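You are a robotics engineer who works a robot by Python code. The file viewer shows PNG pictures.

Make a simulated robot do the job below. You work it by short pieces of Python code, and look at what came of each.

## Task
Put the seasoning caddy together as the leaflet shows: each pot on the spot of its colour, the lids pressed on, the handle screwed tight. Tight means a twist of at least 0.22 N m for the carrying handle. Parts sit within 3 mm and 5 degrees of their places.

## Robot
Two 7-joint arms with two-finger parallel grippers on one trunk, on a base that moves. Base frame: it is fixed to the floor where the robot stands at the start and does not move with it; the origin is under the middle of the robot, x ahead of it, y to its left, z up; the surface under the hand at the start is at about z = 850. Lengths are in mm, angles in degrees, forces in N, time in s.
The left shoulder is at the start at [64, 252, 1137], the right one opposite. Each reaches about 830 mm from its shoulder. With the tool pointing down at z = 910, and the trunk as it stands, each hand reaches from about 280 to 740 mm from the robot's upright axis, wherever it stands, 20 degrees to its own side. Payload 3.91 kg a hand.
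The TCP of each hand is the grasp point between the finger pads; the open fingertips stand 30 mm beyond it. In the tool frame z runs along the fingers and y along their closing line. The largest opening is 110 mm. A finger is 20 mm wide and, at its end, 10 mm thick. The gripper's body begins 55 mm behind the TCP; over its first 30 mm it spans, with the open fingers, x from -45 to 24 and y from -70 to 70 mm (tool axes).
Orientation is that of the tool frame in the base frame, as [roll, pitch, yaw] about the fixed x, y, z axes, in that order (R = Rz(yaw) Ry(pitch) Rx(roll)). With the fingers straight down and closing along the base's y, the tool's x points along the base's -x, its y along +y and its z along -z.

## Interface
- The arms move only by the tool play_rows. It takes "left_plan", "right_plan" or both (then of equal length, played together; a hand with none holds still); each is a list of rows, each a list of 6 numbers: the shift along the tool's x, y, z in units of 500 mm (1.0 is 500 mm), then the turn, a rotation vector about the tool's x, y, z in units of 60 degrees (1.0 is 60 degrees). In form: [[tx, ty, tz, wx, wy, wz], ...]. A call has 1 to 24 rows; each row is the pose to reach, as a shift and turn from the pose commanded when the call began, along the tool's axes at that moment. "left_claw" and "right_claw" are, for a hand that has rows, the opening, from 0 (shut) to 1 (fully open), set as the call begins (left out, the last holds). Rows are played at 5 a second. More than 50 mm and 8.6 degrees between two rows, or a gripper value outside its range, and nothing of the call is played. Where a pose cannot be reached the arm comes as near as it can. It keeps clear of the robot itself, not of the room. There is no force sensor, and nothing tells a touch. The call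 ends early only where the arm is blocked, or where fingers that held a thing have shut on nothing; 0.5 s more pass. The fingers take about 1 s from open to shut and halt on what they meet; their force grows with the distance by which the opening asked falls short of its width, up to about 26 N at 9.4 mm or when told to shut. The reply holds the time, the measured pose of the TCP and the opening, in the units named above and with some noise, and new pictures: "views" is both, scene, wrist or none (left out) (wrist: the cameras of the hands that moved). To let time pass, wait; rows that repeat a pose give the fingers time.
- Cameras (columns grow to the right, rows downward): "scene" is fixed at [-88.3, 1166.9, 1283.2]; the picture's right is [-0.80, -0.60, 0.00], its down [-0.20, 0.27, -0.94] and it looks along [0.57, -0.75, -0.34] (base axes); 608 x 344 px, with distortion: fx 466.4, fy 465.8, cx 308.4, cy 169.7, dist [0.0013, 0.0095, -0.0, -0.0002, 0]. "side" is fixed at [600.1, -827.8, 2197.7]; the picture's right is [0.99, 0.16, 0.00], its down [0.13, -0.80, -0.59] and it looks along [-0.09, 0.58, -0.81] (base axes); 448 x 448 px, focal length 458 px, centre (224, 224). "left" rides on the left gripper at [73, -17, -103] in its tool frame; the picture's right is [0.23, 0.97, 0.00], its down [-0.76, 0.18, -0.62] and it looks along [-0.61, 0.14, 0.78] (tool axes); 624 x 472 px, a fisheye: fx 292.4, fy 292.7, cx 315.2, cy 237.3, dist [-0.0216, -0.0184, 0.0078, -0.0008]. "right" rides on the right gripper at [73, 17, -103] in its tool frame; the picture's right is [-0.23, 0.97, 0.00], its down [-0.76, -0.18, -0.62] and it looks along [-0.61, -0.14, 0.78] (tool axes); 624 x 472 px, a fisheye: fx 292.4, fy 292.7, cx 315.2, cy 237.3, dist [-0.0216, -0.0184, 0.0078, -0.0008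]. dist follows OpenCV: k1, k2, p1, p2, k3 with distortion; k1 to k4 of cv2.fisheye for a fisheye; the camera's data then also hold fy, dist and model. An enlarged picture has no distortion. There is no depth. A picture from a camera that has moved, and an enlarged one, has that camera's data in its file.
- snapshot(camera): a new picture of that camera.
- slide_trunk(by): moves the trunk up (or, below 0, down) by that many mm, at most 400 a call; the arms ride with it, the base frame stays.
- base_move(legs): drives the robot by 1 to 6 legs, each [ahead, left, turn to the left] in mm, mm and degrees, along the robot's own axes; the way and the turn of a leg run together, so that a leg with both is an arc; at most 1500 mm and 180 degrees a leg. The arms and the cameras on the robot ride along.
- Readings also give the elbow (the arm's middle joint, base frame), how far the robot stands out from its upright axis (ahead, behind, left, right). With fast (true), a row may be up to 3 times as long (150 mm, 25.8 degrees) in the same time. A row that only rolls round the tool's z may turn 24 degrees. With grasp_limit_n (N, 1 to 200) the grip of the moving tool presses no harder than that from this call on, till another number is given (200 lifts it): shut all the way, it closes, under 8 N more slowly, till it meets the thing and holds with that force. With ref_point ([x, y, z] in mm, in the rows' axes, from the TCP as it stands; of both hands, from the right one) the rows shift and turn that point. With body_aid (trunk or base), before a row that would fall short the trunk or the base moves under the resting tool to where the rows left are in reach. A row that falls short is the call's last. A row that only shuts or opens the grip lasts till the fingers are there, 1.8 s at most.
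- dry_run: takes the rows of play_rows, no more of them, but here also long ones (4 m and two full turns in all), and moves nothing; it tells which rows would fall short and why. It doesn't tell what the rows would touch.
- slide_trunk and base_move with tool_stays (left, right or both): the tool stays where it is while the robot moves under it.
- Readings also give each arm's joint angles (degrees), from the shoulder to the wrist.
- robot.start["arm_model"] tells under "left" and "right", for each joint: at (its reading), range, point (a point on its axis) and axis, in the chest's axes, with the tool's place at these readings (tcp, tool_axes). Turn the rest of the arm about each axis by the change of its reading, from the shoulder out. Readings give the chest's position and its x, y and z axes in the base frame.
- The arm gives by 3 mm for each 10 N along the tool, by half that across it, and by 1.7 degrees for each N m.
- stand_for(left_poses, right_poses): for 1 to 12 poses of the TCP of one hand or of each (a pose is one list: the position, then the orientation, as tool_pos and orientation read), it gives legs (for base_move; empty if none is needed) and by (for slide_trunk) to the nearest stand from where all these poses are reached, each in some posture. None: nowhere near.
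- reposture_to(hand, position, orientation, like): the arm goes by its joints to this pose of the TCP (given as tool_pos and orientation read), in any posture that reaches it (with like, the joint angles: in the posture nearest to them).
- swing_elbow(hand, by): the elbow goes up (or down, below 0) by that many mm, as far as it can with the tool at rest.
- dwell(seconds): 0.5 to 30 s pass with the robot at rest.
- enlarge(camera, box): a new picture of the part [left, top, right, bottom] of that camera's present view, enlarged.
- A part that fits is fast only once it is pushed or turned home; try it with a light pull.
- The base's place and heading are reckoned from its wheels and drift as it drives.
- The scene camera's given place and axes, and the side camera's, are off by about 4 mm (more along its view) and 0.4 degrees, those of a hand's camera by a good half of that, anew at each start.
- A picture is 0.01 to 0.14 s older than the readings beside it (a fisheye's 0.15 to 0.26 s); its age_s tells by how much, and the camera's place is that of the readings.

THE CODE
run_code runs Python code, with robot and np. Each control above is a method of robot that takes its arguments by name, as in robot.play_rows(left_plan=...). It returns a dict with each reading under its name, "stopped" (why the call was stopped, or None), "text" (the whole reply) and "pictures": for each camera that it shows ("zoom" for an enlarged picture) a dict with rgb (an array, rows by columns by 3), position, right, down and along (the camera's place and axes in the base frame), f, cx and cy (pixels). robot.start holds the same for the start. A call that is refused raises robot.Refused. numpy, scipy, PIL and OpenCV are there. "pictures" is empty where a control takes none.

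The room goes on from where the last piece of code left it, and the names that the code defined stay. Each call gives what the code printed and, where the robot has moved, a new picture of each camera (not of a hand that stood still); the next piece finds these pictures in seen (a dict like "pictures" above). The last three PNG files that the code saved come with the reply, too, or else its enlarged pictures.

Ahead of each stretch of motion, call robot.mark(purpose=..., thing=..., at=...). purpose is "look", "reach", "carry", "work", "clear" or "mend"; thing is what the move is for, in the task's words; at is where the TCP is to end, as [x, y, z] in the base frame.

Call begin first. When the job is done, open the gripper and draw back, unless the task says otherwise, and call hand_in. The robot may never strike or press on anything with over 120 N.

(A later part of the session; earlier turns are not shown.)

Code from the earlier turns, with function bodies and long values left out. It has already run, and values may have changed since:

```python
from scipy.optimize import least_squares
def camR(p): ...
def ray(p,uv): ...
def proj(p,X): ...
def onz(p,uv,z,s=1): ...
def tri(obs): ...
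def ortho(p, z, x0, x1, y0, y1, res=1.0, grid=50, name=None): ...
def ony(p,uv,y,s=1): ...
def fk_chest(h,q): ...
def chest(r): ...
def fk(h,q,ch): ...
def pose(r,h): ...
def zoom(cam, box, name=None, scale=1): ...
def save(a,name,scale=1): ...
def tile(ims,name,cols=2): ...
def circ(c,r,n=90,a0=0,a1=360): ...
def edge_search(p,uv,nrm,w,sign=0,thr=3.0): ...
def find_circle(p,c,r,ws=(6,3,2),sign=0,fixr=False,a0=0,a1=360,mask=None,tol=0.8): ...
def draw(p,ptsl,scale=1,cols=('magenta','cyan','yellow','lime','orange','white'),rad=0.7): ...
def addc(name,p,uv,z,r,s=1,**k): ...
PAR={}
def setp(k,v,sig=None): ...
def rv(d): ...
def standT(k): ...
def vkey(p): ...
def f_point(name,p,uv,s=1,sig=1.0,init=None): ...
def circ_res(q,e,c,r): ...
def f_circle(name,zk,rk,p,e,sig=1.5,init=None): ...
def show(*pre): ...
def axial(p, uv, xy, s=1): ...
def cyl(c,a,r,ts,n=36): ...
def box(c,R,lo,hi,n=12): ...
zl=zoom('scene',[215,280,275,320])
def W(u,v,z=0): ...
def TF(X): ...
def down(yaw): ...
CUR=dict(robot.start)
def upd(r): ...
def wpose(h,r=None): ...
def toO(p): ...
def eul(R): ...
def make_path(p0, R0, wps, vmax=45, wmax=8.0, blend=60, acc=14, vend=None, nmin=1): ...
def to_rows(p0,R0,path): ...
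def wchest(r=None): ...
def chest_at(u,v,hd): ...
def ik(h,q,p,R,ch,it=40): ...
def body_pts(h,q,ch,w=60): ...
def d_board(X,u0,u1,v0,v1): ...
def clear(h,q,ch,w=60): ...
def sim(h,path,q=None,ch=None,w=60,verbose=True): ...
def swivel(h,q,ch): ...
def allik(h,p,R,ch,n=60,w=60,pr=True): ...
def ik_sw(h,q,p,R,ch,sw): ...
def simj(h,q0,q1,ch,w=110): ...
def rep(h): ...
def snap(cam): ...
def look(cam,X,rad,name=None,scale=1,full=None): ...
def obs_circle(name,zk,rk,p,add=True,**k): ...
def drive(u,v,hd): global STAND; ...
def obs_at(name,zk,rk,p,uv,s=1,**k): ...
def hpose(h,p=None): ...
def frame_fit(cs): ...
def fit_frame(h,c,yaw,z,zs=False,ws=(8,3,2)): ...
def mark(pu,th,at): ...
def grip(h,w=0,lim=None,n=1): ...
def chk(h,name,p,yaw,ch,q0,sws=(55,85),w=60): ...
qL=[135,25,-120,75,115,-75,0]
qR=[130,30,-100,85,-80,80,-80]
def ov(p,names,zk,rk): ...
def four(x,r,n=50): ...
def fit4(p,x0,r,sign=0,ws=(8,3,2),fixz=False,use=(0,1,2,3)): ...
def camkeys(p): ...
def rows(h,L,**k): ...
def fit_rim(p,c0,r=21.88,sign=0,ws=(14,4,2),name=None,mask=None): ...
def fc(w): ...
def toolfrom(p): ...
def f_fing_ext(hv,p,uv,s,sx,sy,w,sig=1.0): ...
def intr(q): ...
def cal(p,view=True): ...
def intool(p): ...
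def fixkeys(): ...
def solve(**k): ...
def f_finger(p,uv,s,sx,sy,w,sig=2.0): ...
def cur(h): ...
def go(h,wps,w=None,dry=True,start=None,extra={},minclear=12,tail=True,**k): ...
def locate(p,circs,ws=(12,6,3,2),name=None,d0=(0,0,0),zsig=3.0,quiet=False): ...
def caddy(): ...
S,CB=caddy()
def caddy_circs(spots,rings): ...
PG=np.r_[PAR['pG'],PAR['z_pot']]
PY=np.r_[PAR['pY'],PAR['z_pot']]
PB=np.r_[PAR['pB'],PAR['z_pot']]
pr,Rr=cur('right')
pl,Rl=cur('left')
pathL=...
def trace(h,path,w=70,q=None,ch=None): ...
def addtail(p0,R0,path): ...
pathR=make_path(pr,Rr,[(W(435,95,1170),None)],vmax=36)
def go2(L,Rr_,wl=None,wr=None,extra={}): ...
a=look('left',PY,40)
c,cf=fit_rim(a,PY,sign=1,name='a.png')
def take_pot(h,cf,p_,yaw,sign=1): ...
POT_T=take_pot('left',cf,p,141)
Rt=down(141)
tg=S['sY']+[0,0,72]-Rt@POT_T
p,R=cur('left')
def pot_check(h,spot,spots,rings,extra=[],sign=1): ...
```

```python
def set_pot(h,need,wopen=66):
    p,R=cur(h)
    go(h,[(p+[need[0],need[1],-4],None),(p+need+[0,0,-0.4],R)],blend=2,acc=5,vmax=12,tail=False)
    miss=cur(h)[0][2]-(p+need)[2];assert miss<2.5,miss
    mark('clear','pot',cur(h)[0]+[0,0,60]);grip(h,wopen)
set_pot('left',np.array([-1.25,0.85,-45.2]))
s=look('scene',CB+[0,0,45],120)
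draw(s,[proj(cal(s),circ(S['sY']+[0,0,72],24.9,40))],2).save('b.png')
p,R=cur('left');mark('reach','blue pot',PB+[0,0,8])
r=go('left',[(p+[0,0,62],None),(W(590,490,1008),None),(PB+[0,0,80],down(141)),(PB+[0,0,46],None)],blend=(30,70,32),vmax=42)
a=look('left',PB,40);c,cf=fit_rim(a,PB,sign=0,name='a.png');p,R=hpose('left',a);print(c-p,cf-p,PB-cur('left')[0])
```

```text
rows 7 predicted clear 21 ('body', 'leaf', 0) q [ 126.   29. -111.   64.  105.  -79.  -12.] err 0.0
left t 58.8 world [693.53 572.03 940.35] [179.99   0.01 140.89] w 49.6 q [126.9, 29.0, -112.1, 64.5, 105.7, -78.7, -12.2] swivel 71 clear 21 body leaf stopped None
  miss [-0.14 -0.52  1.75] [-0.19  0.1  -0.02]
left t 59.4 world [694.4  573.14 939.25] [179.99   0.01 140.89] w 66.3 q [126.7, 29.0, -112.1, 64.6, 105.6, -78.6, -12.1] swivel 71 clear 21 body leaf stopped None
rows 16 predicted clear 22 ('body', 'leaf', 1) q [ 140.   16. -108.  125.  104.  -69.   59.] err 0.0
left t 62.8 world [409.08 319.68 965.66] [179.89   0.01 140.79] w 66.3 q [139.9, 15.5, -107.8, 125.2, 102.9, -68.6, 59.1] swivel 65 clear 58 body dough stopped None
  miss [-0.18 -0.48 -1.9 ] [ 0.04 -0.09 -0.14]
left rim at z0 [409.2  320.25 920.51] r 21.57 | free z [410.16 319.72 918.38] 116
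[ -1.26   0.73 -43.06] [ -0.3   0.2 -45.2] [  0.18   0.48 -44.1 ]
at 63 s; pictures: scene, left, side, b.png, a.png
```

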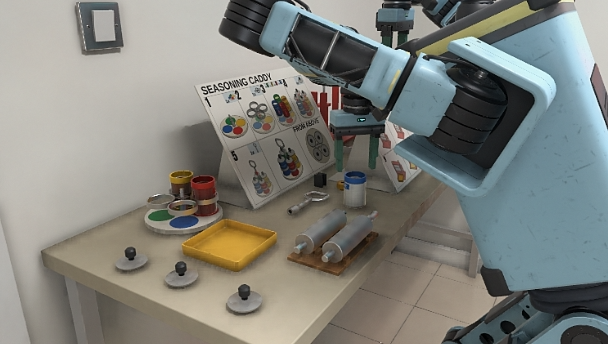

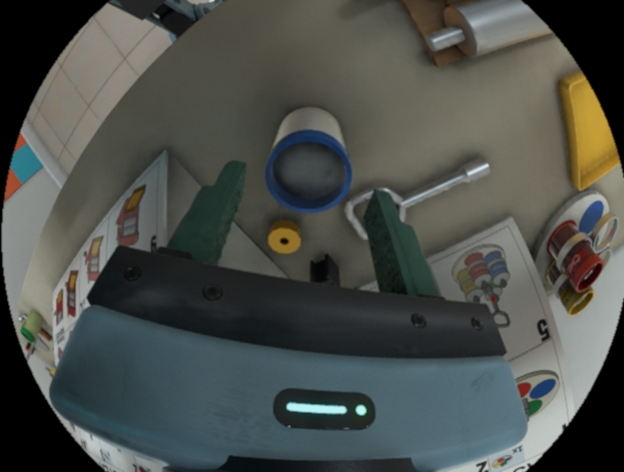

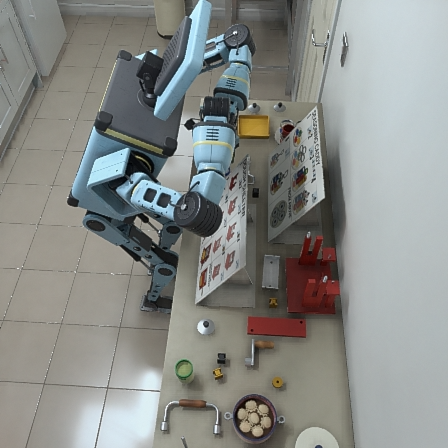

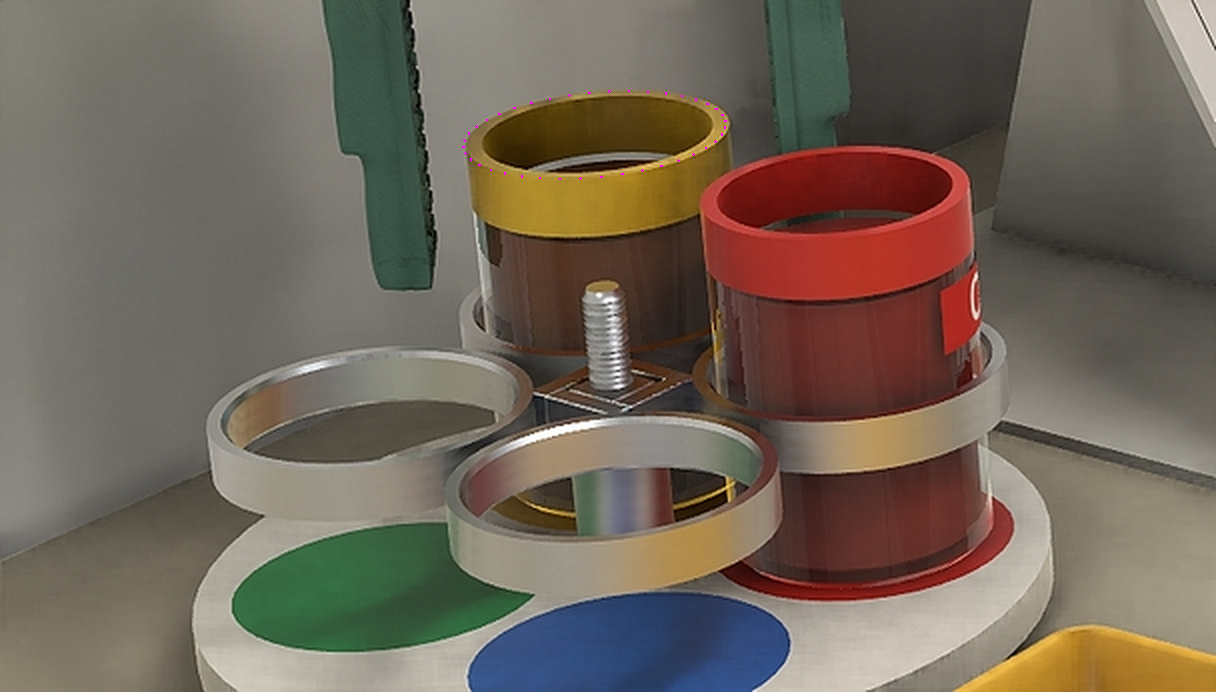

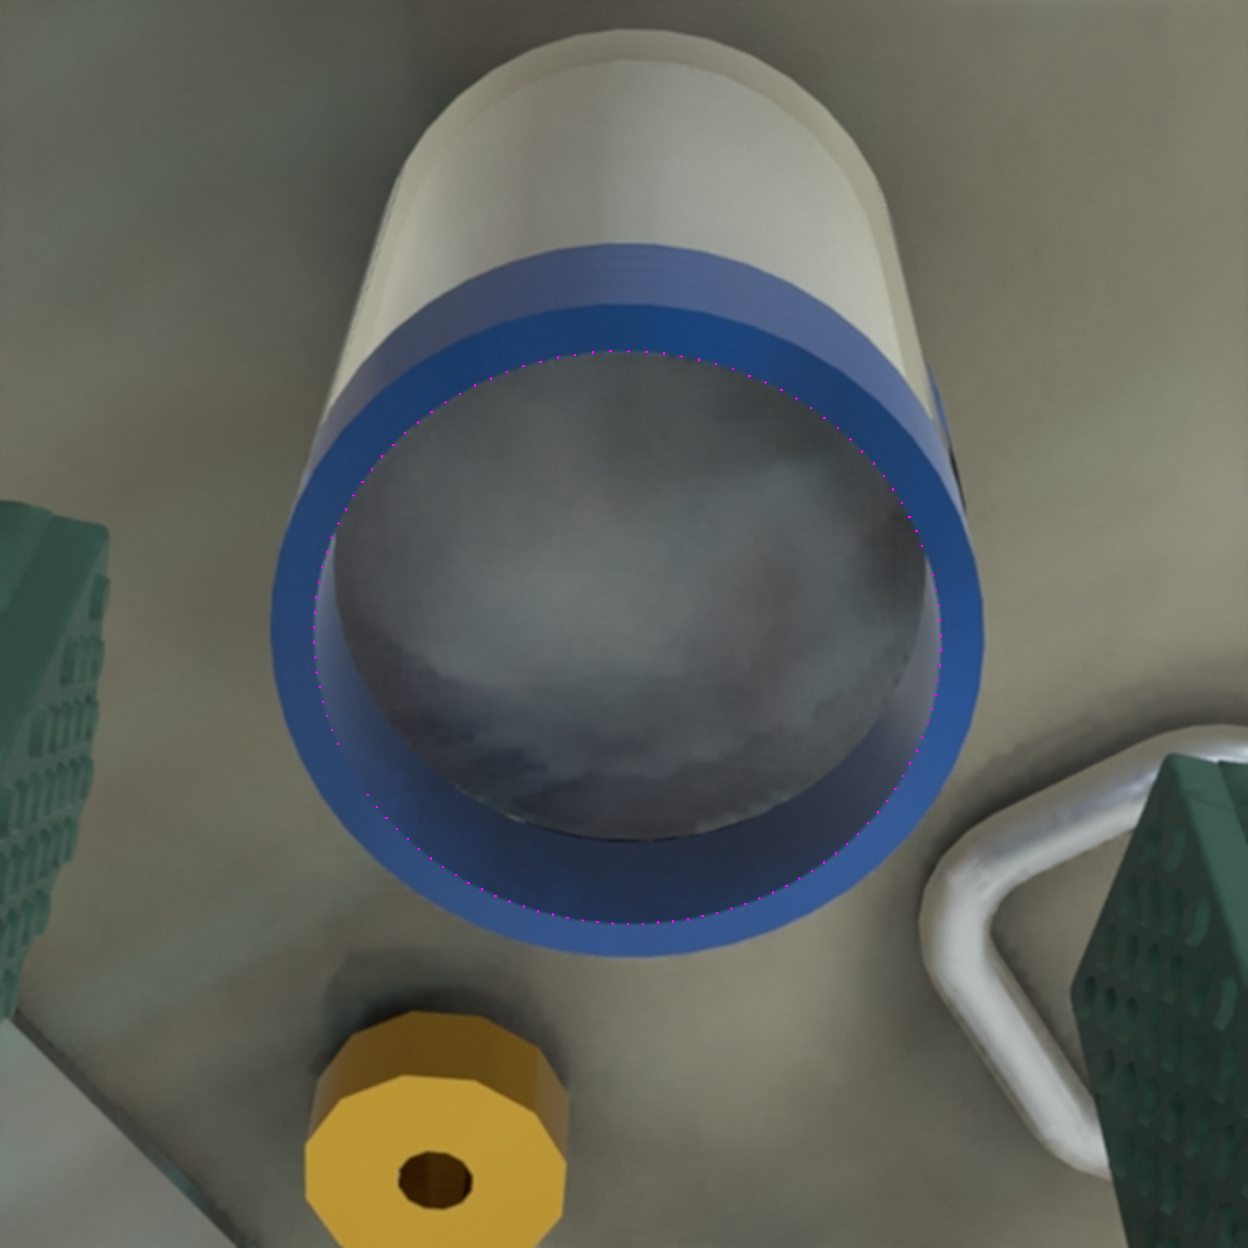

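```python
POT_T=take_pot('left',cf,p,141,sign=0)
Rt=down(141);tg=S['sB']+[0,0,72]-Rt@POT_T
mark('carry','blue pot',tg);p,R=cur('left')
r=go('left',[(p+[0,15,70],None),(W(600,540,1012),None),(tg+[0,0,76],Rt),(tg+[0,0,42],None)],blend=(50,60,24),vmax=38,acc=11,vend=7)
need=pot_check('left','sB',['sB','sG'],['sB','sG'],sign=0)
```

```text
rows 4 predicted clear 55 ('body', 'dough', 3) q [ 136.   14. -112.  125.   97.  -66.   61.] err 0.0
left t 63.8 world [408.9  319.68 927.76] [179.99   0.01 140.79] w 66.3 q [136.9, 13.9, -112.1, 125.3, 97.3, -65.2, 61.4] swivel 64 clear 56 body dough stopped None
  miss [ 0.23  0.57 -0.34] [-0.05 -0.05 -0.12]
left t 64.9 world [408.7  319.57 927.96] [179.89   0.11 140.79] w 49.7 q [136.9, 13.9, -112.1, 125.3, 97.3, -65.2, 61.4] swivel 64 clear 56 body dough stopped None
left rim at z0 [412.07 319.95 918.54] r 22.28 | free z [410.83 320.63 920.57] 117
in tool [-0.6  -0.12  5.97]
rows 18 predicted clear 57 ('body', 'dough', 0) q [ 136.   45. -114.   84.  105.  -81.   -9.] err 0.0
left t 68.8 world [627.61 629.67 981.93] [179.99   0.11 140.79] w 49.7 q [135.5, 45.1, -113.4, 84.3, 104.2, -81.7, -9.0] swivel 74 clear 94 body leaf stopped None
  miss [ 0.56 -0.03  0.44] [ 0.   -0.12 -0.09]
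left shift [-0.12 -0.94  0.43] [46, 22, 43, 25, 39]
left rim at z0 [627.72 628.35 976.07] r 21.90 | free z [627.67 628.37 976.14] 116
in tool [-0.63 -0.06  5.9 ] tilt [0. 0.]
need [ -0.73  -0.61 -42.14] | by readings [ -0.81  -0.1  -42.52]
at 69 s; pictures: scene, left, side, a.png, b.png
```

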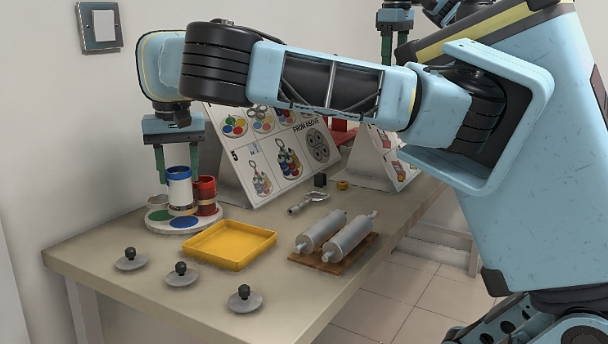

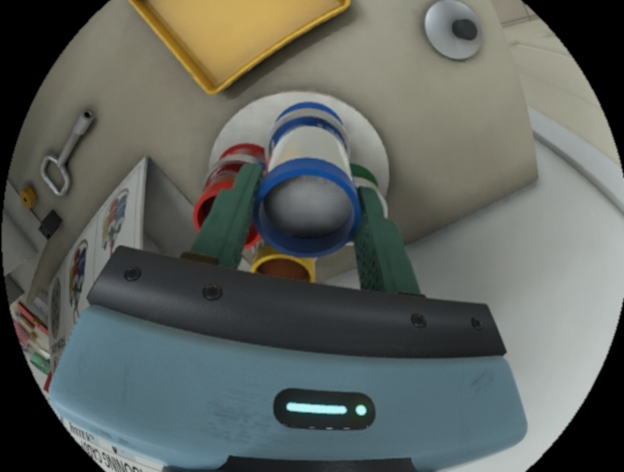

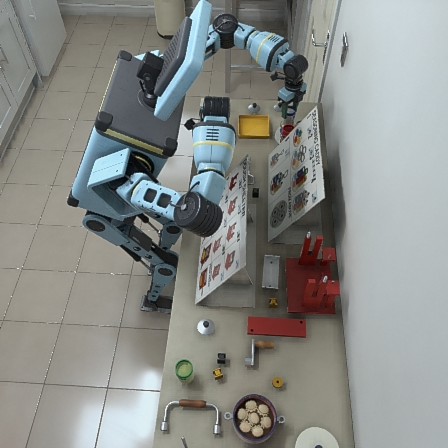

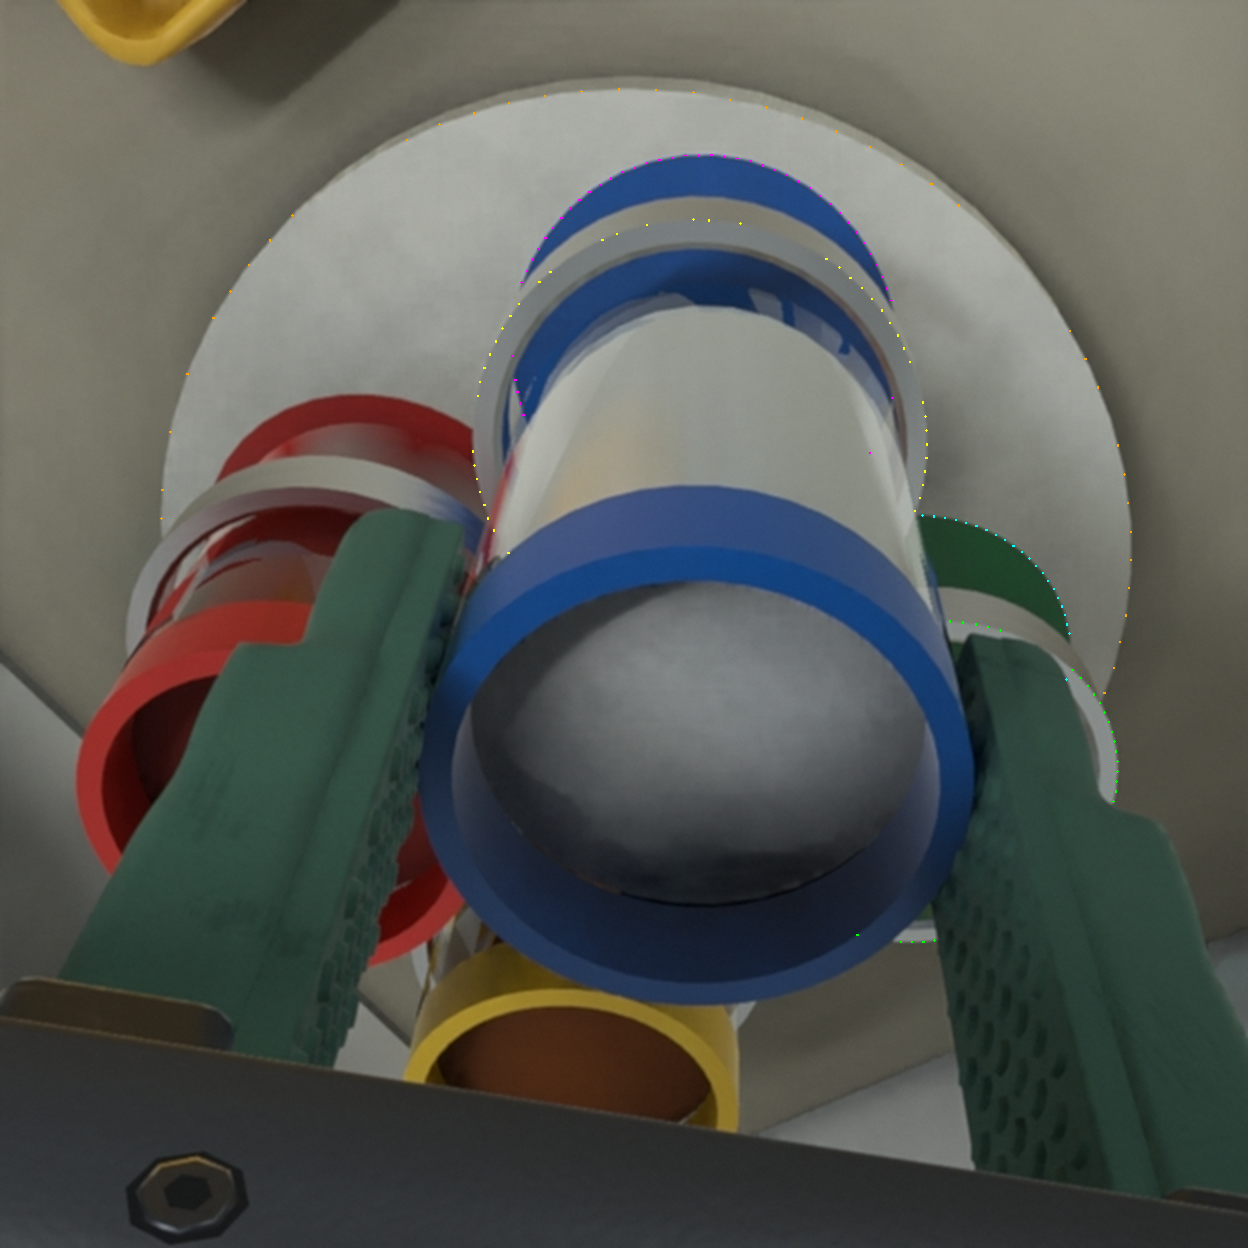

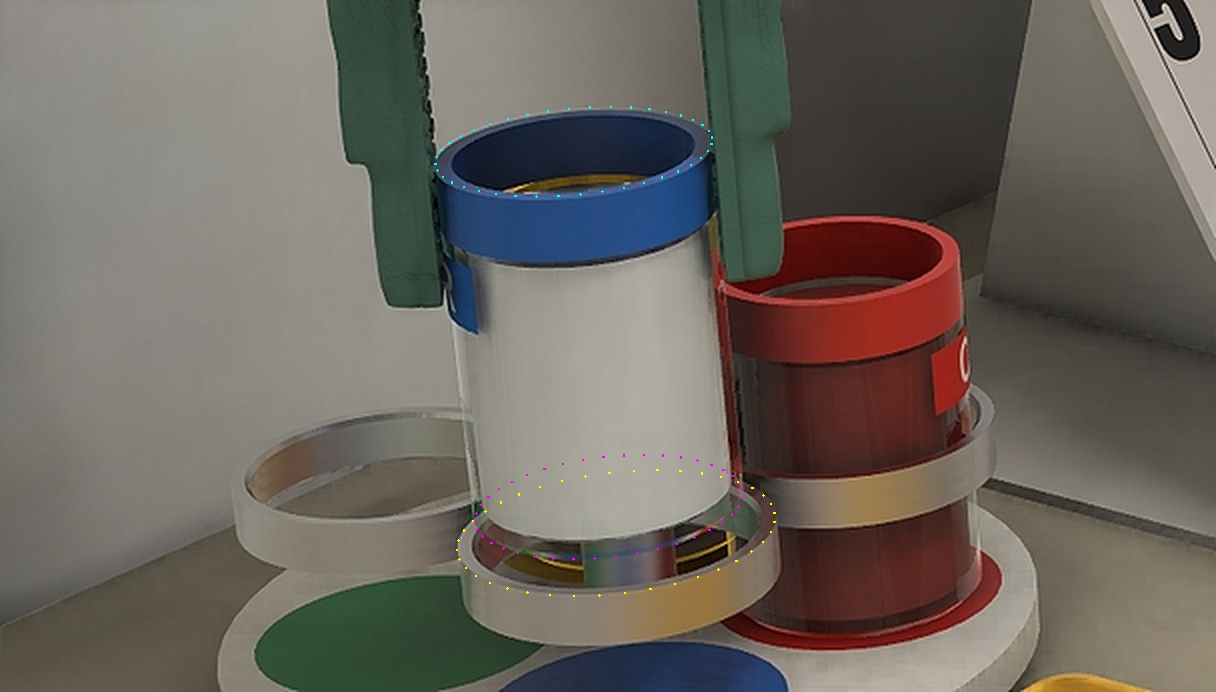

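```python
set_pot('left',np.array([-0.8,-0.6,-41.3]))
s=look('scene',CB+[0,0,45],120)
draw(s,[proj(cal(s),circ(S['sB']+[0,0,72],24.9,40))],2).save('b.png')
K4=PAR['k4'].copy();K4[2]=PAR['k1'][2];print(K4,PAR['k1'])
for st in [(60,-450,0),(70,-400,0),(50,-400,-10),(60,-330,-20)]:
    ch=chest_at(*st);print(st)
    for yw in (186,150,96,231): chk('left','k4 %d'%yw,K4+[0,0,12],yw,ch,qL,(60,80),w=40)
    for yw in (186,231): chk('right','pG %d'%yw,PG+[0,0,8],yw,ch,qR,(60,85))
for st in [(150,540,0),(150,520,5),(150,580,0),(140,540,5)]:
    ch=chest_at(*st);print(st)
    for n,z,yw in [('sY',975,120),('k2',892,160),('stud',1040,160)]: chk('left',n,np.r_[PAR[n][:2],z],yw,ch,qL,(60,80))
    for tl in (10,20): chk('left','k1 tilt %d'%tl,PAR['k1']+[0,0,12],rv([0,tl,0])@down(180),ch,qL,(60,80))
    for n,z,yw in [('sG',940,228),('sG',1030,228),('hend',880,96)]: chk('right',n,np.r_[PAR[n][:2],z]+([6,-60,0] if n=='hend' else 0),yw,ch,qR,(60,80))
```

```text
rows 6 predicted clear 88 ('body', 'leaf', 5) q [ 132.   45. -115.   85.  102.  -77.   -8.] err 0.0
left t 70.3 world [624.52 629.51 940.23] [179.89   0.01 140.89] w 49.7 q [132.2, 45.0, -115.5, 85.1, 102.4, -76.8, -8.3] swivel 72 clear 89 body leaf stopped None
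  miss [-1.38  0.46 -0.03] [0.05 0.   0.05]
left t 70.8 world [625.41 629.83 939.33] [179.89   0.01 140.89] w 66.6 q [132.1, 45.0, -115.5, 85.1, 102.3, -76.7, -8.3] swivel 72 clear 88 body leaf stopped None
[ 452.5  -276.09  880.87] [346.2  741.6  880.87]
(60, -450, 0)
l k4 186 [ 140   29 -126  129   91  -59   93] e0 sw60 c18 body | [ 121   37 -106  129   84  -77   93] e0 sw80 c14 fore
l k4 150 [ 140   29 -126  129   91  -59   57] e0 sw60 c16 body | [ 121   37 -106  129   84  -77   57] e0 sw80 c14 fore
l k4 96 [ 140   29 -126  129   91  -59    4] e0 sw60 c25 fore | [ 121   37 -106  129   84  -77    3] e0 sw80 c14 fore
l k4 231 [ 140   29 -126  129   91  -59  139] e0 sw60 c25 fore | [ 121   37 -106  129   84  -77  138] e0 sw80 c14 fore
r pG 186 [ 141   11 -114  127  -81   61  -72] e0 sw60 c176 body | [119  17 -96 127 -91  84 -70] e0 sw85 c176 body
r pG 231 [ 141   11 -114  127  -81   61 -117] e0 sw60 c187 body | [ 119   17  -96  127  -91   84 -115] e0 sw85 c187 body
(70, -400, 0)
l k4 186 [ 138   20 -122  127   93  -59  100] e0 sw60 c18 body | [ 121   27 -105  127   85  -77  100] e0 sw80 c5 fore
l k4 150 [ 138   20 -122  127   93  -59   64] e0 sw60 c16 body | [ 121   27 -105  127   85  -77   64] e0 sw80 c5 fore
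l k4 96 [ 138   20 -122  127   93  -59   10] e0 sw60 c20 fore | [ 121   27 -105  127   85  -77   10] e0 sw80 c5 fore
l k4 231 [ 138   20 -122  127   93  -59  145] e0 sw60 c20 fore | [ 121   27 -105  127   85  -77  145] e0 sw80 c5 fore
r pG 186 [ 143   19 -117  135  -84   60  -72] e0 sw60 c176 body | [120  26 -97 135 -92  84 -71] e0 sw85 c176 body
r pG 231 [ 143   19 -117  135  -84   60 -117] e0 sw60 c187 body | [ 120   26  -97  135  -92   84 -116] e0 sw85 c187 body
(50, -400, -10)
l k4 186 [ 141   32 -128  132   90  -58  104] e0 sw60 c16 fore | [ 122   40 -107  132   84  -77  103] e0 sw80 c0 fore
l k4 150 [ 141   32 -128  132   90  -58   68] e0 sw60 c16 body | [ 122   40 -107  132   84  -77   67] e0 sw80 c0 fore
l k4 96 [ 141   32 -128  132   90  -58   14] e0 sw60 c16 fore | [ 122   40 -107  132   84  -77   13] e0 sw80 c0 fore
l k4 231 [ 141   32 -128  132   90  -58  149] e0 sw60 c16 fore | [ 122   40 -107  132   84  -77  148] e0 sw80 c0 fore
r pG 186 [ 140   11 -114  123  -80   62  -86] e0 sw60 c176 body | [119  16 -96 123 -91  84 -84] e0 sw85 c176 body
r pG 231 [ 140   11 -114  123  -80   62 -131] e0 sw60 c187 body | [ 119   16  -96  123  -91   84 -129] e0 sw85 c187 body
(60, -330, -20)
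l k4 186 [ 141   30 -127  134   89  -58  119] e0 sw60 c0 fore | [ 122   38 -107  134   83  -77  117] e0 sw80 c0 fore
l k4 150 [ 141   30 -127  134   89  -58   83] e0 sw60 c0 fore | [ 122   38 -107  134   83  -77   81] e0 sw80 c0 fore
l k4 96 [ 141   30 -127  134   89  -58   29] e0 sw60 c0 fore | [ 122   38 -107  134   83  -77   27] e0 sw80 c0 fore
l k4 231 [ 141   30 -127  134   89  -58  164] e0 sw60 c0 fore | [ 122   38 -107  134   83  -77  162] e0 sw80 c0 fore
r pG 186 [ 140   13 -116  123  -79   62  -99] e0 sw60 c176 body | [119  19 -96 123 -91  84 -97] e0 sw85 c176 body
r pG 231 [ 140   13 -116  123  -79   62 -144] e0 sw60 c187 body | [ 119   19  -96  123  -91   84 -142] e0 sw85 c187 body
(150, 540, 0)
l sY [ 130   -9 -115   46  119  -81  -16] e0 sw60 c27 body | [123  -7 -98  46 100 -88 -14] e0 sw80 c27 body
l k2 [ 141   35 -129  124   94  -59   56] e0 sw60 c243 fore | [ 122   43 -106  124   86  -77   56] e0 sw80 c245 body
l stud [ 139    1 -112   63  120  -82   30] e0 sw60 c57 body | [130   3 -95  63 103 -92  34] e0 sw80 c57 body
l k1 tilt 10 [ 142   33 -131  141   97  -57   89] e6 sw59 c287 body | [ 123   42 -111  141   92  -76   91] e6 sw79 c287 body
l k1 tilt 20 [ 140   33 -130  136  108  -60   79] e0 sw60 c285 body | [ 121   42 -109  136  101  -78   84] e0 sw80 c285 body
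r sG [ 122   -3 -103   51  -78   83 -169] e0 sw76 c32 fore | [ 120   -3  -99   51  -81   85 -169] e0 sw80 c30 fore
r sG [ 124   -3  -86   49  -87   97 -169] e2 sw90 c47 body | [ 123   -3  -85   49  -89   98 -169] e1 sw92 c47 body
r hend [ 142   40 -133  129  -91   58   -9] e0 sw60 c11 fore | [ 121   49 -108  129  -98   76  -10] e0 sw80 c0 fore
(150, 520, 5)
l sY [ 128  -15 -115   38  119  -83  -22] e0 sw60 c27 body | [122 -13 -97  38 100 -89 -20] e0 sw80 c27 body
l k2 [ 140   32 -127  120   96  -59   50] e0 sw60 c245 body | [ 121   39 -106  120   86  -77   50] e0 sw80 c245 body
l stud [ 138   -4 -112   58  121  -84   25] e0 sw60 c57 body | [129  -2 -94  58 103 -93  29] e0 sw80 c57 body
l k1 tilt 10 [ 142   33 -129  140   97  -59   84] e0 sw60 c291 body | [ 122   42 -109  140   91  -78   85] e0 sw80 c291 body
l k1 tilt 20 [ 140   32 -129  133  110  -62   73] e0 sw60 c285 body | [ 120   40 -108  133  101  -80   78] e0 sw80 c285 body
r sG [ 129    0 -117   57  -64   75 -166] e0 sw60 c35 fore | [ 121    3  -99   57  -82   84 -163] e0 sw80 c21 fore
r sG [ 137    0 -114   55  -60   83 -168] e0 sw60 c46 body | [ 128    2  -96   55  -78   92 -165] e0 sw80 c46 body
r hend [ 143   43 -135  133  -93   58   -2] e0 sw60 c13 fore | [ 121   52 -109  133  -99   77   -5] e0 sw80 c0 elbow
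(150, 580, 0)
l sY [ 127  -18 -115   32  120  -84  -20] e0 sw60 c27 body | [122 -17 -98  32 100 -90 -18] e0 sw80 c27 body
l k2 [ 139   28 -126  122   95  -59   60] e0 sw60 c239 fore | [ 121   35 -105  122   86  -77   61] e0 sw80 c240 fore
l stud [ 138   -6 -111   55  121  -84   30] e0 sw60 c57 body | [129  -4 -94  55 103 -93  33] e0 sw80 c57 body
l k1 tilt 10 [ 140   26 -126  139   97  -57   96] e0 sw60 c285 fore | [ 121   34 -108  139   91  -76   98] e0 sw80 c286 fore
l k1 tilt 20 [ 138   26 -126  133  111  -58   83] e0 sw60 c277 fore | [ 120   34 -108  133  102  -76   89] e0 sw80 c279 fore
r sG [ 125    3 -108   59  -74   80 -169] e0 sw71 c35 fore | [ 121    4  -99   59  -82   84 -168] e0 sw80 c29 fore
r sG [ 127    4  -93   57  -81   94 -169] e0 sw84 c46 body | [ 126    4  -91   57  -82   94 -169] e0 sw85 c46 body
r hend [ 145   47 -138  130  -91   58  -15] e0 sw60 c21 fore | [ 122   57 -109  130  -98   76  -17] e0 sw80 c5 fore
(140, 540, 5)
l sY [120 -20 -94  26  96 -90 -25] e4 sw84 c29 body | [120 -20 -91  26  93 -91 -25] e4 sw87 c29 body
l k2 [ 138   28 -126  117   97  -60   51] e0 sw60 c245 body | [ 121   35 -105  117   87  -77   51] e0 sw80 c245 body
l stud [ 137   -9 -111   49  121  -86   22] e0 sw60 c57 body | [129  -7 -94  49 103 -94  26] e0 sw80 c57 body
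l k1 tilt 10 [ 140   29 -127  136   99  -59   85] e0 sw60 c291 body | [ 121   37 -108  136   92  -78   86] e0 sw80 c291 body
l k1 tilt 20 [ 138   28 -127  130  112  -62   73] e0 sw60 c285 body | [ 120   36 -107  130  102  -80   79] e0 sw80 c285 body
r sG [ 129    2 -118   58  -64   75 -168] e0 sw60 c37 fore | [ 121    5 -100   58  -82   84 -165] e0 sw80 c25 fore
r sG [ 134    3 -109   55  -65   86 -169] e0 sw66 c46 body | [ 128    4  -96   55  -77   92 -167] e0 sw80 c46 body
r hend [ 145   46 -138  131  -92   58   -7] e0 sw60 c11 fore | [ 121   56 -110  131  -98   77   -9] e0 sw80 c0 fore
at 71 s; pictures: scene, left, side, b.png
```

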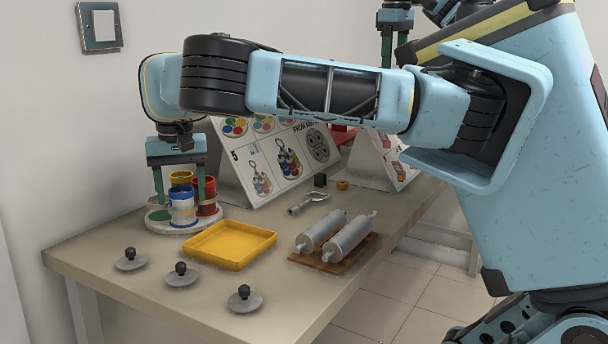

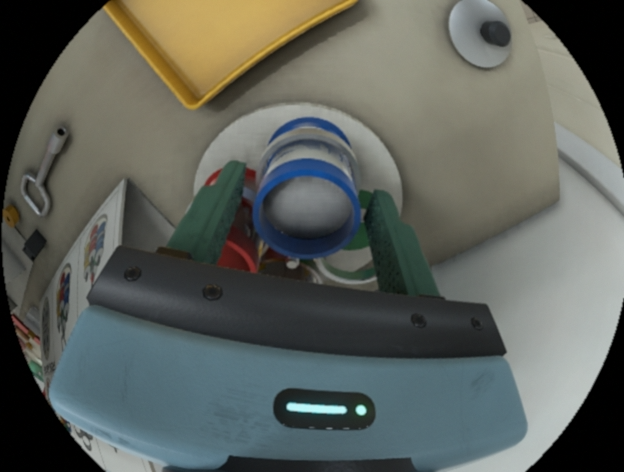

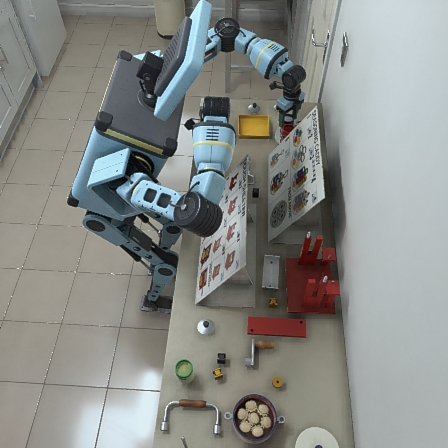

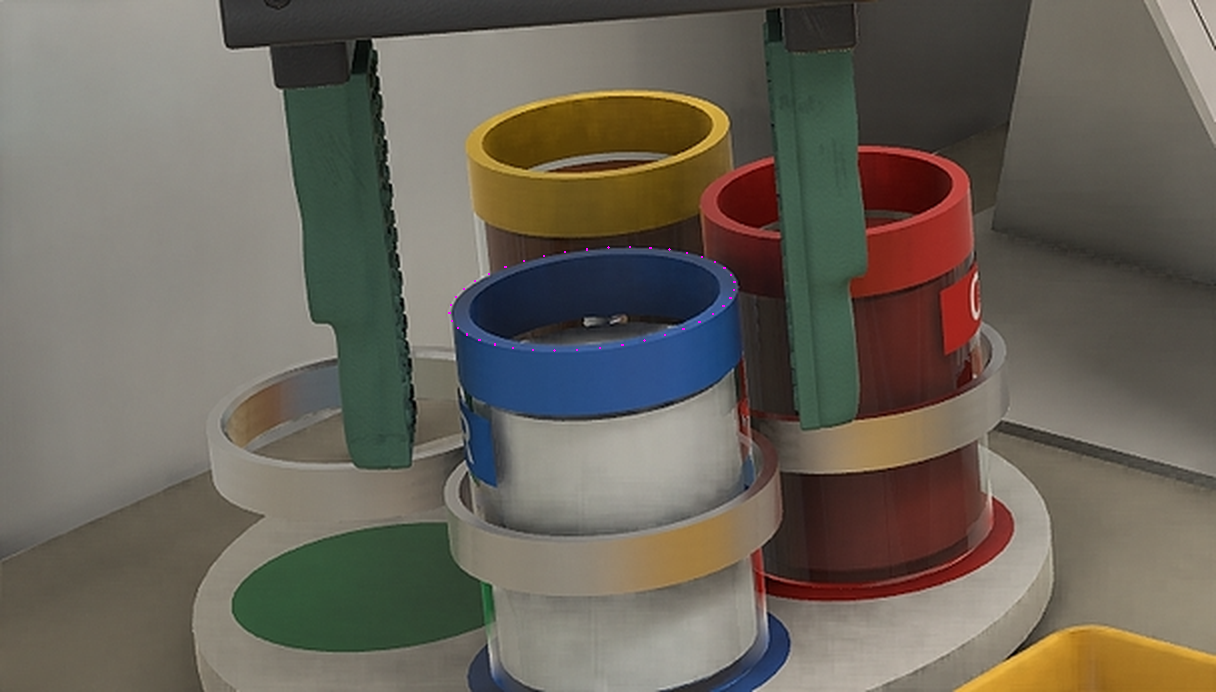

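```python
for st in [(50,-405,0),(70,-405,0)]:
    ch=chest_at(*st);print(st)
    for yw in (141,186): chk('left','pG %d'%yw,PG+[0,0,8],yw,ch,qL,(60,80))
    for yw in (186,231,276): chk('right','k4 %d'%yw,K4+[0,0,12],yw,ch,qR,(60,85),w=40)
    chk('right','k4 hi',K4+[-10,-20,250],231,ch,qR,(60,85),w=40)
```

```text
(50, -405, 0)
l pG 141 [ 138   -3 -110  111  104  -63   61] e0 sw60 c104 fore | [123   1 -98 111  93 -80  64] e0 sw80 c33 elbow
l pG 186 [ 138   -3 -110  111  104  -63  106] e0 sw60 c104 fore | [123   1 -98 111  93 -80 109] e0 sw80 c33 elbow
r k4 186 [ 133   -6 -115   99  -76   62  -82] e0 sw60 c18 body | [116   0 -98  99 -92  82 -80] e0 sw85 c18 body
r k4 231 [ 133   -6 -115   99  -76   62 -127] e0 sw60 c27 body | [ 116    0  -98   99  -92   82 -125] e0 sw85 c27 body
r k4 276 [ 120   -1 -102  100  -89   77 -169] e3 sw79 c30 body | [ 119   -1 -102  100  -90   78 -169] e3 sw80 c30 body
r k4 hi [ 154    3  -96   96  -53   84 -136] e0 sw60 c123 fing | [ 136    2  -77   96  -69  101 -127] e0 sw85 c123 fing
(70, -405, 0)
l pG 141 [ 139   -4 -110  114  104  -63   65] e0 sw60 c98 fore | [123   0 -98 114  93 -80  68] e0 sw80 c18 elbow
l pG 186 [ 139   -4 -110  114  104  -63  110] e0 sw60 c98 fore | [123   0 -98 114  93 -80 113] e0 sw80 c18 elbow
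r k4 186 [ 134   -6 -114  103  -77   62  -78] e0 sw60 c18 body | [116  -1 -99 103 -93  82 -76] e0 sw85 c18 body
r k4 231 [ 134   -6 -114  103  -77   62 -123] e0 sw60 c27 body | [ 116   -1  -99  103  -93   82 -121] e0 sw85 c27 body
r k4 276 [ 134   -6 -114  103  -77   62 -168] e0 sw60 c29 body | [ 116   -1  -99  103  -93   82 -166] e0 sw85 c29 body
r k4 hi [ 154    4  -94  100  -53   83 -133] e0 sw60 c123 fing | [ 136    2  -76  100  -68  100 -123] e0 sw85 c123 fing
at 71 s; pictures: none, as the robot has not moved
```

```python
p,R=cur('left');mark('reach','green pot and fourth lid',PG+[0,0,8])
r=go('left',[(p+[0,0,110],None),(W(560,545,1172),R)],blend=70,tail=False)
print(wpose('right'))
r=drive(50,-410,0);rep('left');rep('right')
a=look('right',PG,45);b=look('right',K4,40);c=look('left',K4,40);d=look('left',PG,45)
tile([ov(a,['pG'],'z_pot','r_in'),draw(b,[proj(cal(b),K4)],rad=2),draw(c,[proj(cal(c),K4)],rad=2),ov(d,['pG'],'z_pot','r_in')],'a.png')
```

```text
rows 10 predicted clear 90 ('body', 'leaf', 0) q [ 159.   53. -106.  103.  118. -103.    4.] err 0.1
left t 73.2 world [ 502.16  598.86 1174.  ] [179.89   0.01 140.89] w 66.6 q [159.1, 53.4, -105.9, 103.0, 118.3, -102.7, 4.7] swivel 84 clear 214 fing leaf stopped None
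  miss [ 0.24 -0.62  1.42] [0.   0.   0.04]
(array([ 421.87,  138.9 , 1170.16]), array([[-1.  , -0.09, -0.  ],
       [-0.09,  1.  ,  0.  ],
       [-0.  ,  0.  , -1.  ]]))
leg [ -62.68 -663.95] 0.4131373913482106
clock: 79.5
left_tool_pos: [501.7, -74.7, 1173.5]
left_orientation: [179.9, 0.1, 139.8]
left_width: 66.6
left_joint angles: [159.1, 53.4, -105.9, 102.9, 118.3, -102.7, 4.7]
left_elbow: [273.1, 116.0, 1280.3]
right_tool_pos: [413.4, -532.2, 1169.7]
right_orientation: [180.0, 0.0, -175.6]
right_width: 79.9
right_joint angles: [144.3, 41.1, -75.6, 123.6, -53.7, 103.7, -90.3]
right_elbow: [408.6, -827.8, 1271.0]
trunk travel left (down, up): [-401.0, 113.0]
robot x, y, heading: [76.0, -406.1, 4.4]
stands out: [503.0, 290.0, 577.0, 519.0]
chest position: [123.4, -398.8, 1147.1]
chest axes: [[0.891, 0.0684, -0.4489], [-0.0767, 0.9971, -0.0003], [0.4475, 0.0346, 0.8936]]
left t 79.5 world [ 503.43  -68.35 1173.5 ] [179.9    0.1  140.99] w 66.6 q [159.1, 53.4, -105.9, 102.9, 118.3, -102.7, 4.7] swivel 84 clear 26 fing dough stopped None
right t 79.5 world [ 424.63 -527.58 1169.7 ] [ 180.      0.   -174.41] w 79.9 q [144.3, 41.1, -75.6, 123.6, -53.7, 103.7, -90.3] swivel 88 clear 303 fing dough stopped None
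at 80 s; pictures: scene, right, left, side, a.png
```

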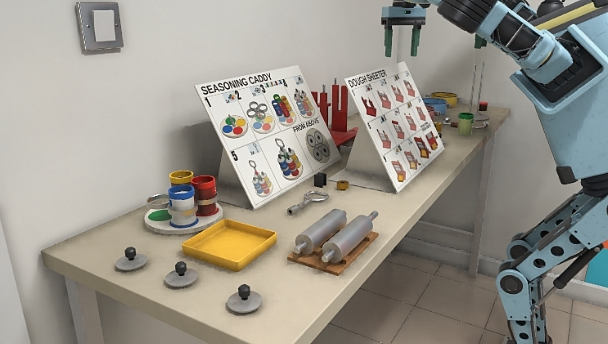

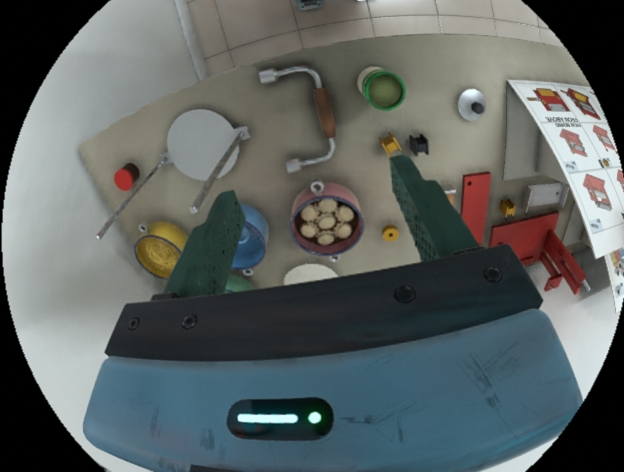

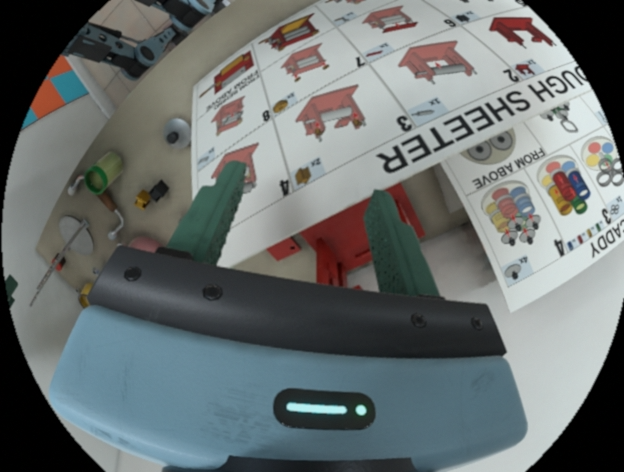

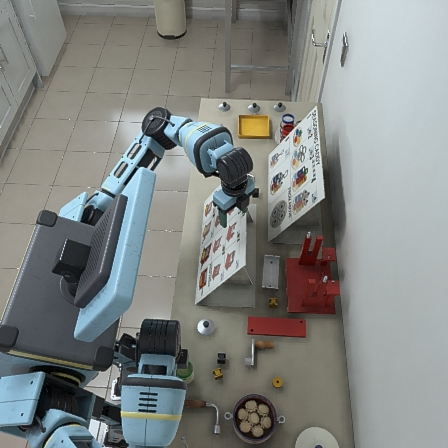

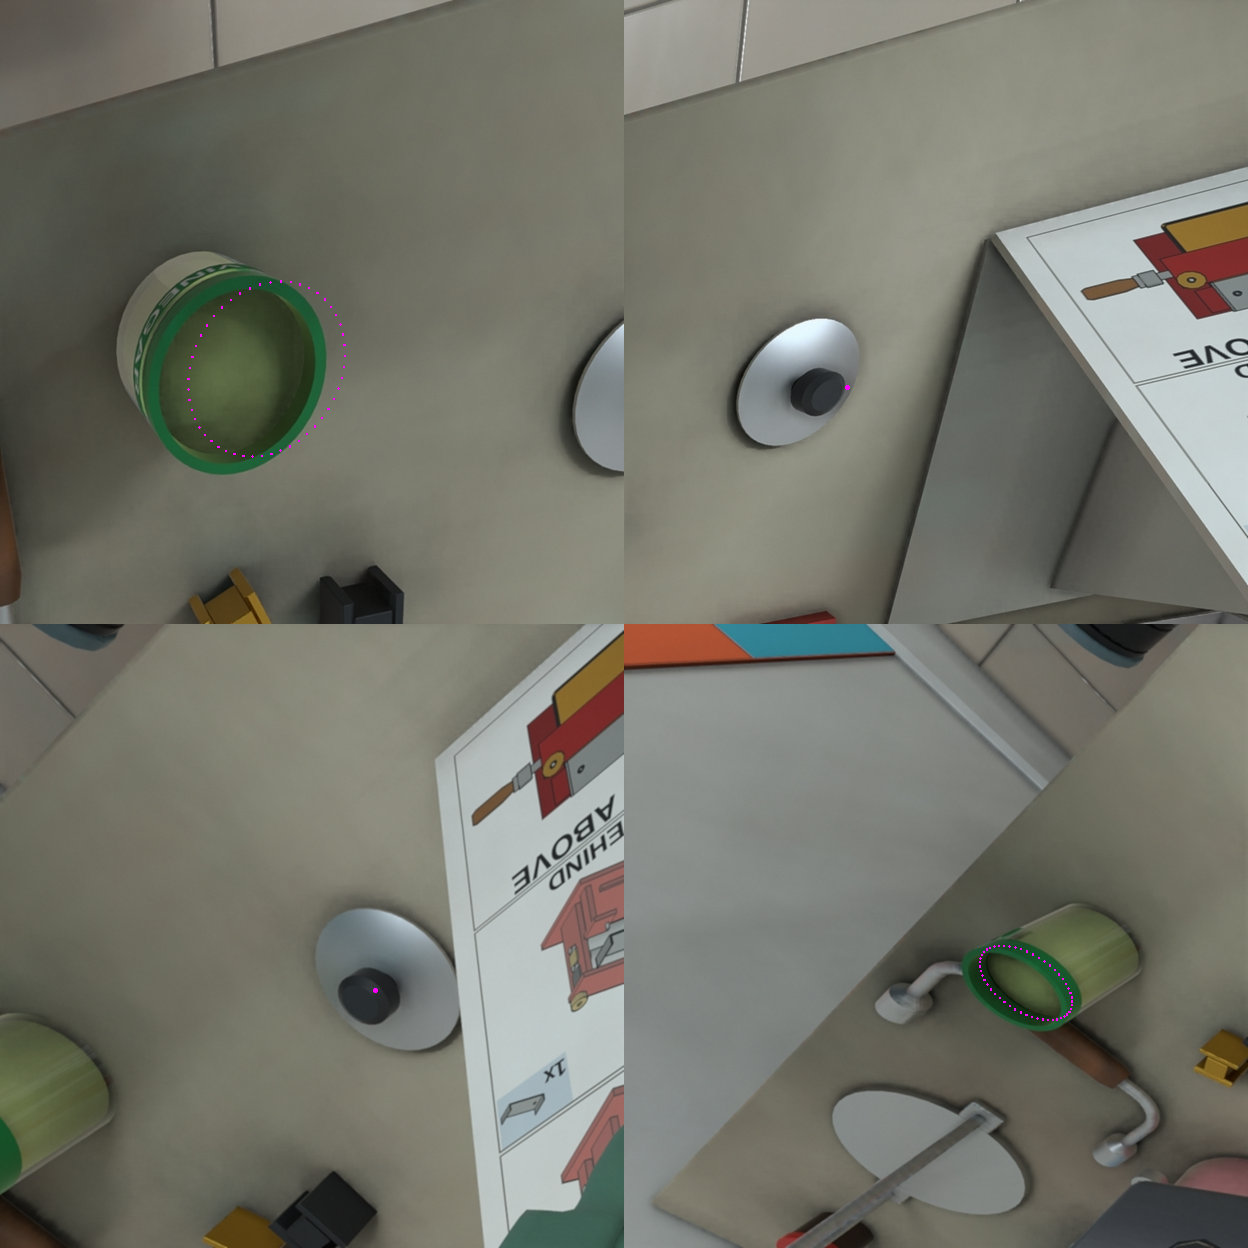

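```python
obs_at('pG','z_pot','r_in',a,(237,375),ws=(4,2,2));obs_at('pG','z_pot','r_in',d,(1015-624,988-624),ws=(3,2,2),fixr=True)
f_point('k4',b,(823-624,393));f_point('k4',c,(362,1002-624))
solve();show('stand_3','k4','pG','cam_r')
q=cal(zl);K1=PAR['k1']
c1,r1,e1=find_circle(q,K1,6,ws=(5,2,2));print('top',c1,r1)
def ax_circle(q,xy,z,r,**k):
    for w in (6,3,2):
        c,rr,e=find_circle(q,np.r_[xy,z],r,ws=(w,),**k);s=least_squares(lambda x:circ_res(q,e,np.r_[xy,x[0]],x[1]),[z,r],loss='cauchy',f_scale=0.4);z,r=s.x
    return z,r,e
res=[ax_circle(q,c1[:2],K1[2]+dz,r,**k) for dz,r,k in [(-4,9,dict(a0=45,a1=225)),(-14.5,9,dict(a0=55,a1=215)),(-24,5,dict(a0=55,a1=215)),(-27.8,26.6,{}),(-30,26.6,dict(a0=60,a1=210))]]
print([(round(z-K1[2],2),round(r,2),len(e)) for z,r,e in res]);draw(zl,[e1]+[e for z,r,e in res],2).save('b.png')
K4=PAR['k4'].copy();K4[2]=PAR['k1'][2]-0.3
mark('reach','fourth lid',K4+[0,0,9])
r=go('right',[(K4+[-5,-25,170],down(236)),(K4+[0,0,80],None),(K4+[0,0,42],None)],w=44,blend=(110,30),vend=10)
a=look('right',K4-[0,0,15],40,'a.png',2)
```

```text
pG right [ 421.33 -440.52  920.51] r 22.01 113
pG left [ 420.29 -441.63  920.51] r 21.89 107
big residuals [('k2:left', 1.5), ('k4:side', 1.9)]
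cam_right [ 0.36  0.58  2.19 -0.03  0.11  0.01] +- [0.37 0.51 1.45 0.14 0.1  0.08]
pG [ 420.53 -431.94] +- [1.41 1.65]
k4 [ 452.48 -276.    878.14] +- [1.32 1.46 1.19]
stand_3 [ 8.17  4.42 -0.14  0.01  0.01  1.54] +- [1.49 2.03 0.47 0.05 0.05 0.18]
top [345.05 742.71 881.13] 6.275856656776278
[(np.float64(-2.9), np.float64(9.01), 98), (np.float64(-14.8), np.float64(7.43), 82), (np.float64(-22.44), np.float64(5.24), 89), (np.float64(-26.94), np.float64(26.53), 62), (np.float64(-32.76), np.float64(23.9), 65)]
rows 14 predicted clear 30 ('body', 'dough', 13) q [ 118.    0.  -95.   99.  -90.   85. -131.] err 0.0
right t 82.7 world [ 452.91 -276.    924.02] [-179.81   -0.1  -123.86] w 44.0 q [118.1, 0.0, -95.4, 99.3, -89.6, 84.6, -130.9] swivel 85 clear 29 body dough stopped None
  miss [-0.12 -0.56  0.66] [-0.14 -0.1   0.06]
at 83 s; pictures: scene, right, side, b.png, a.png
```

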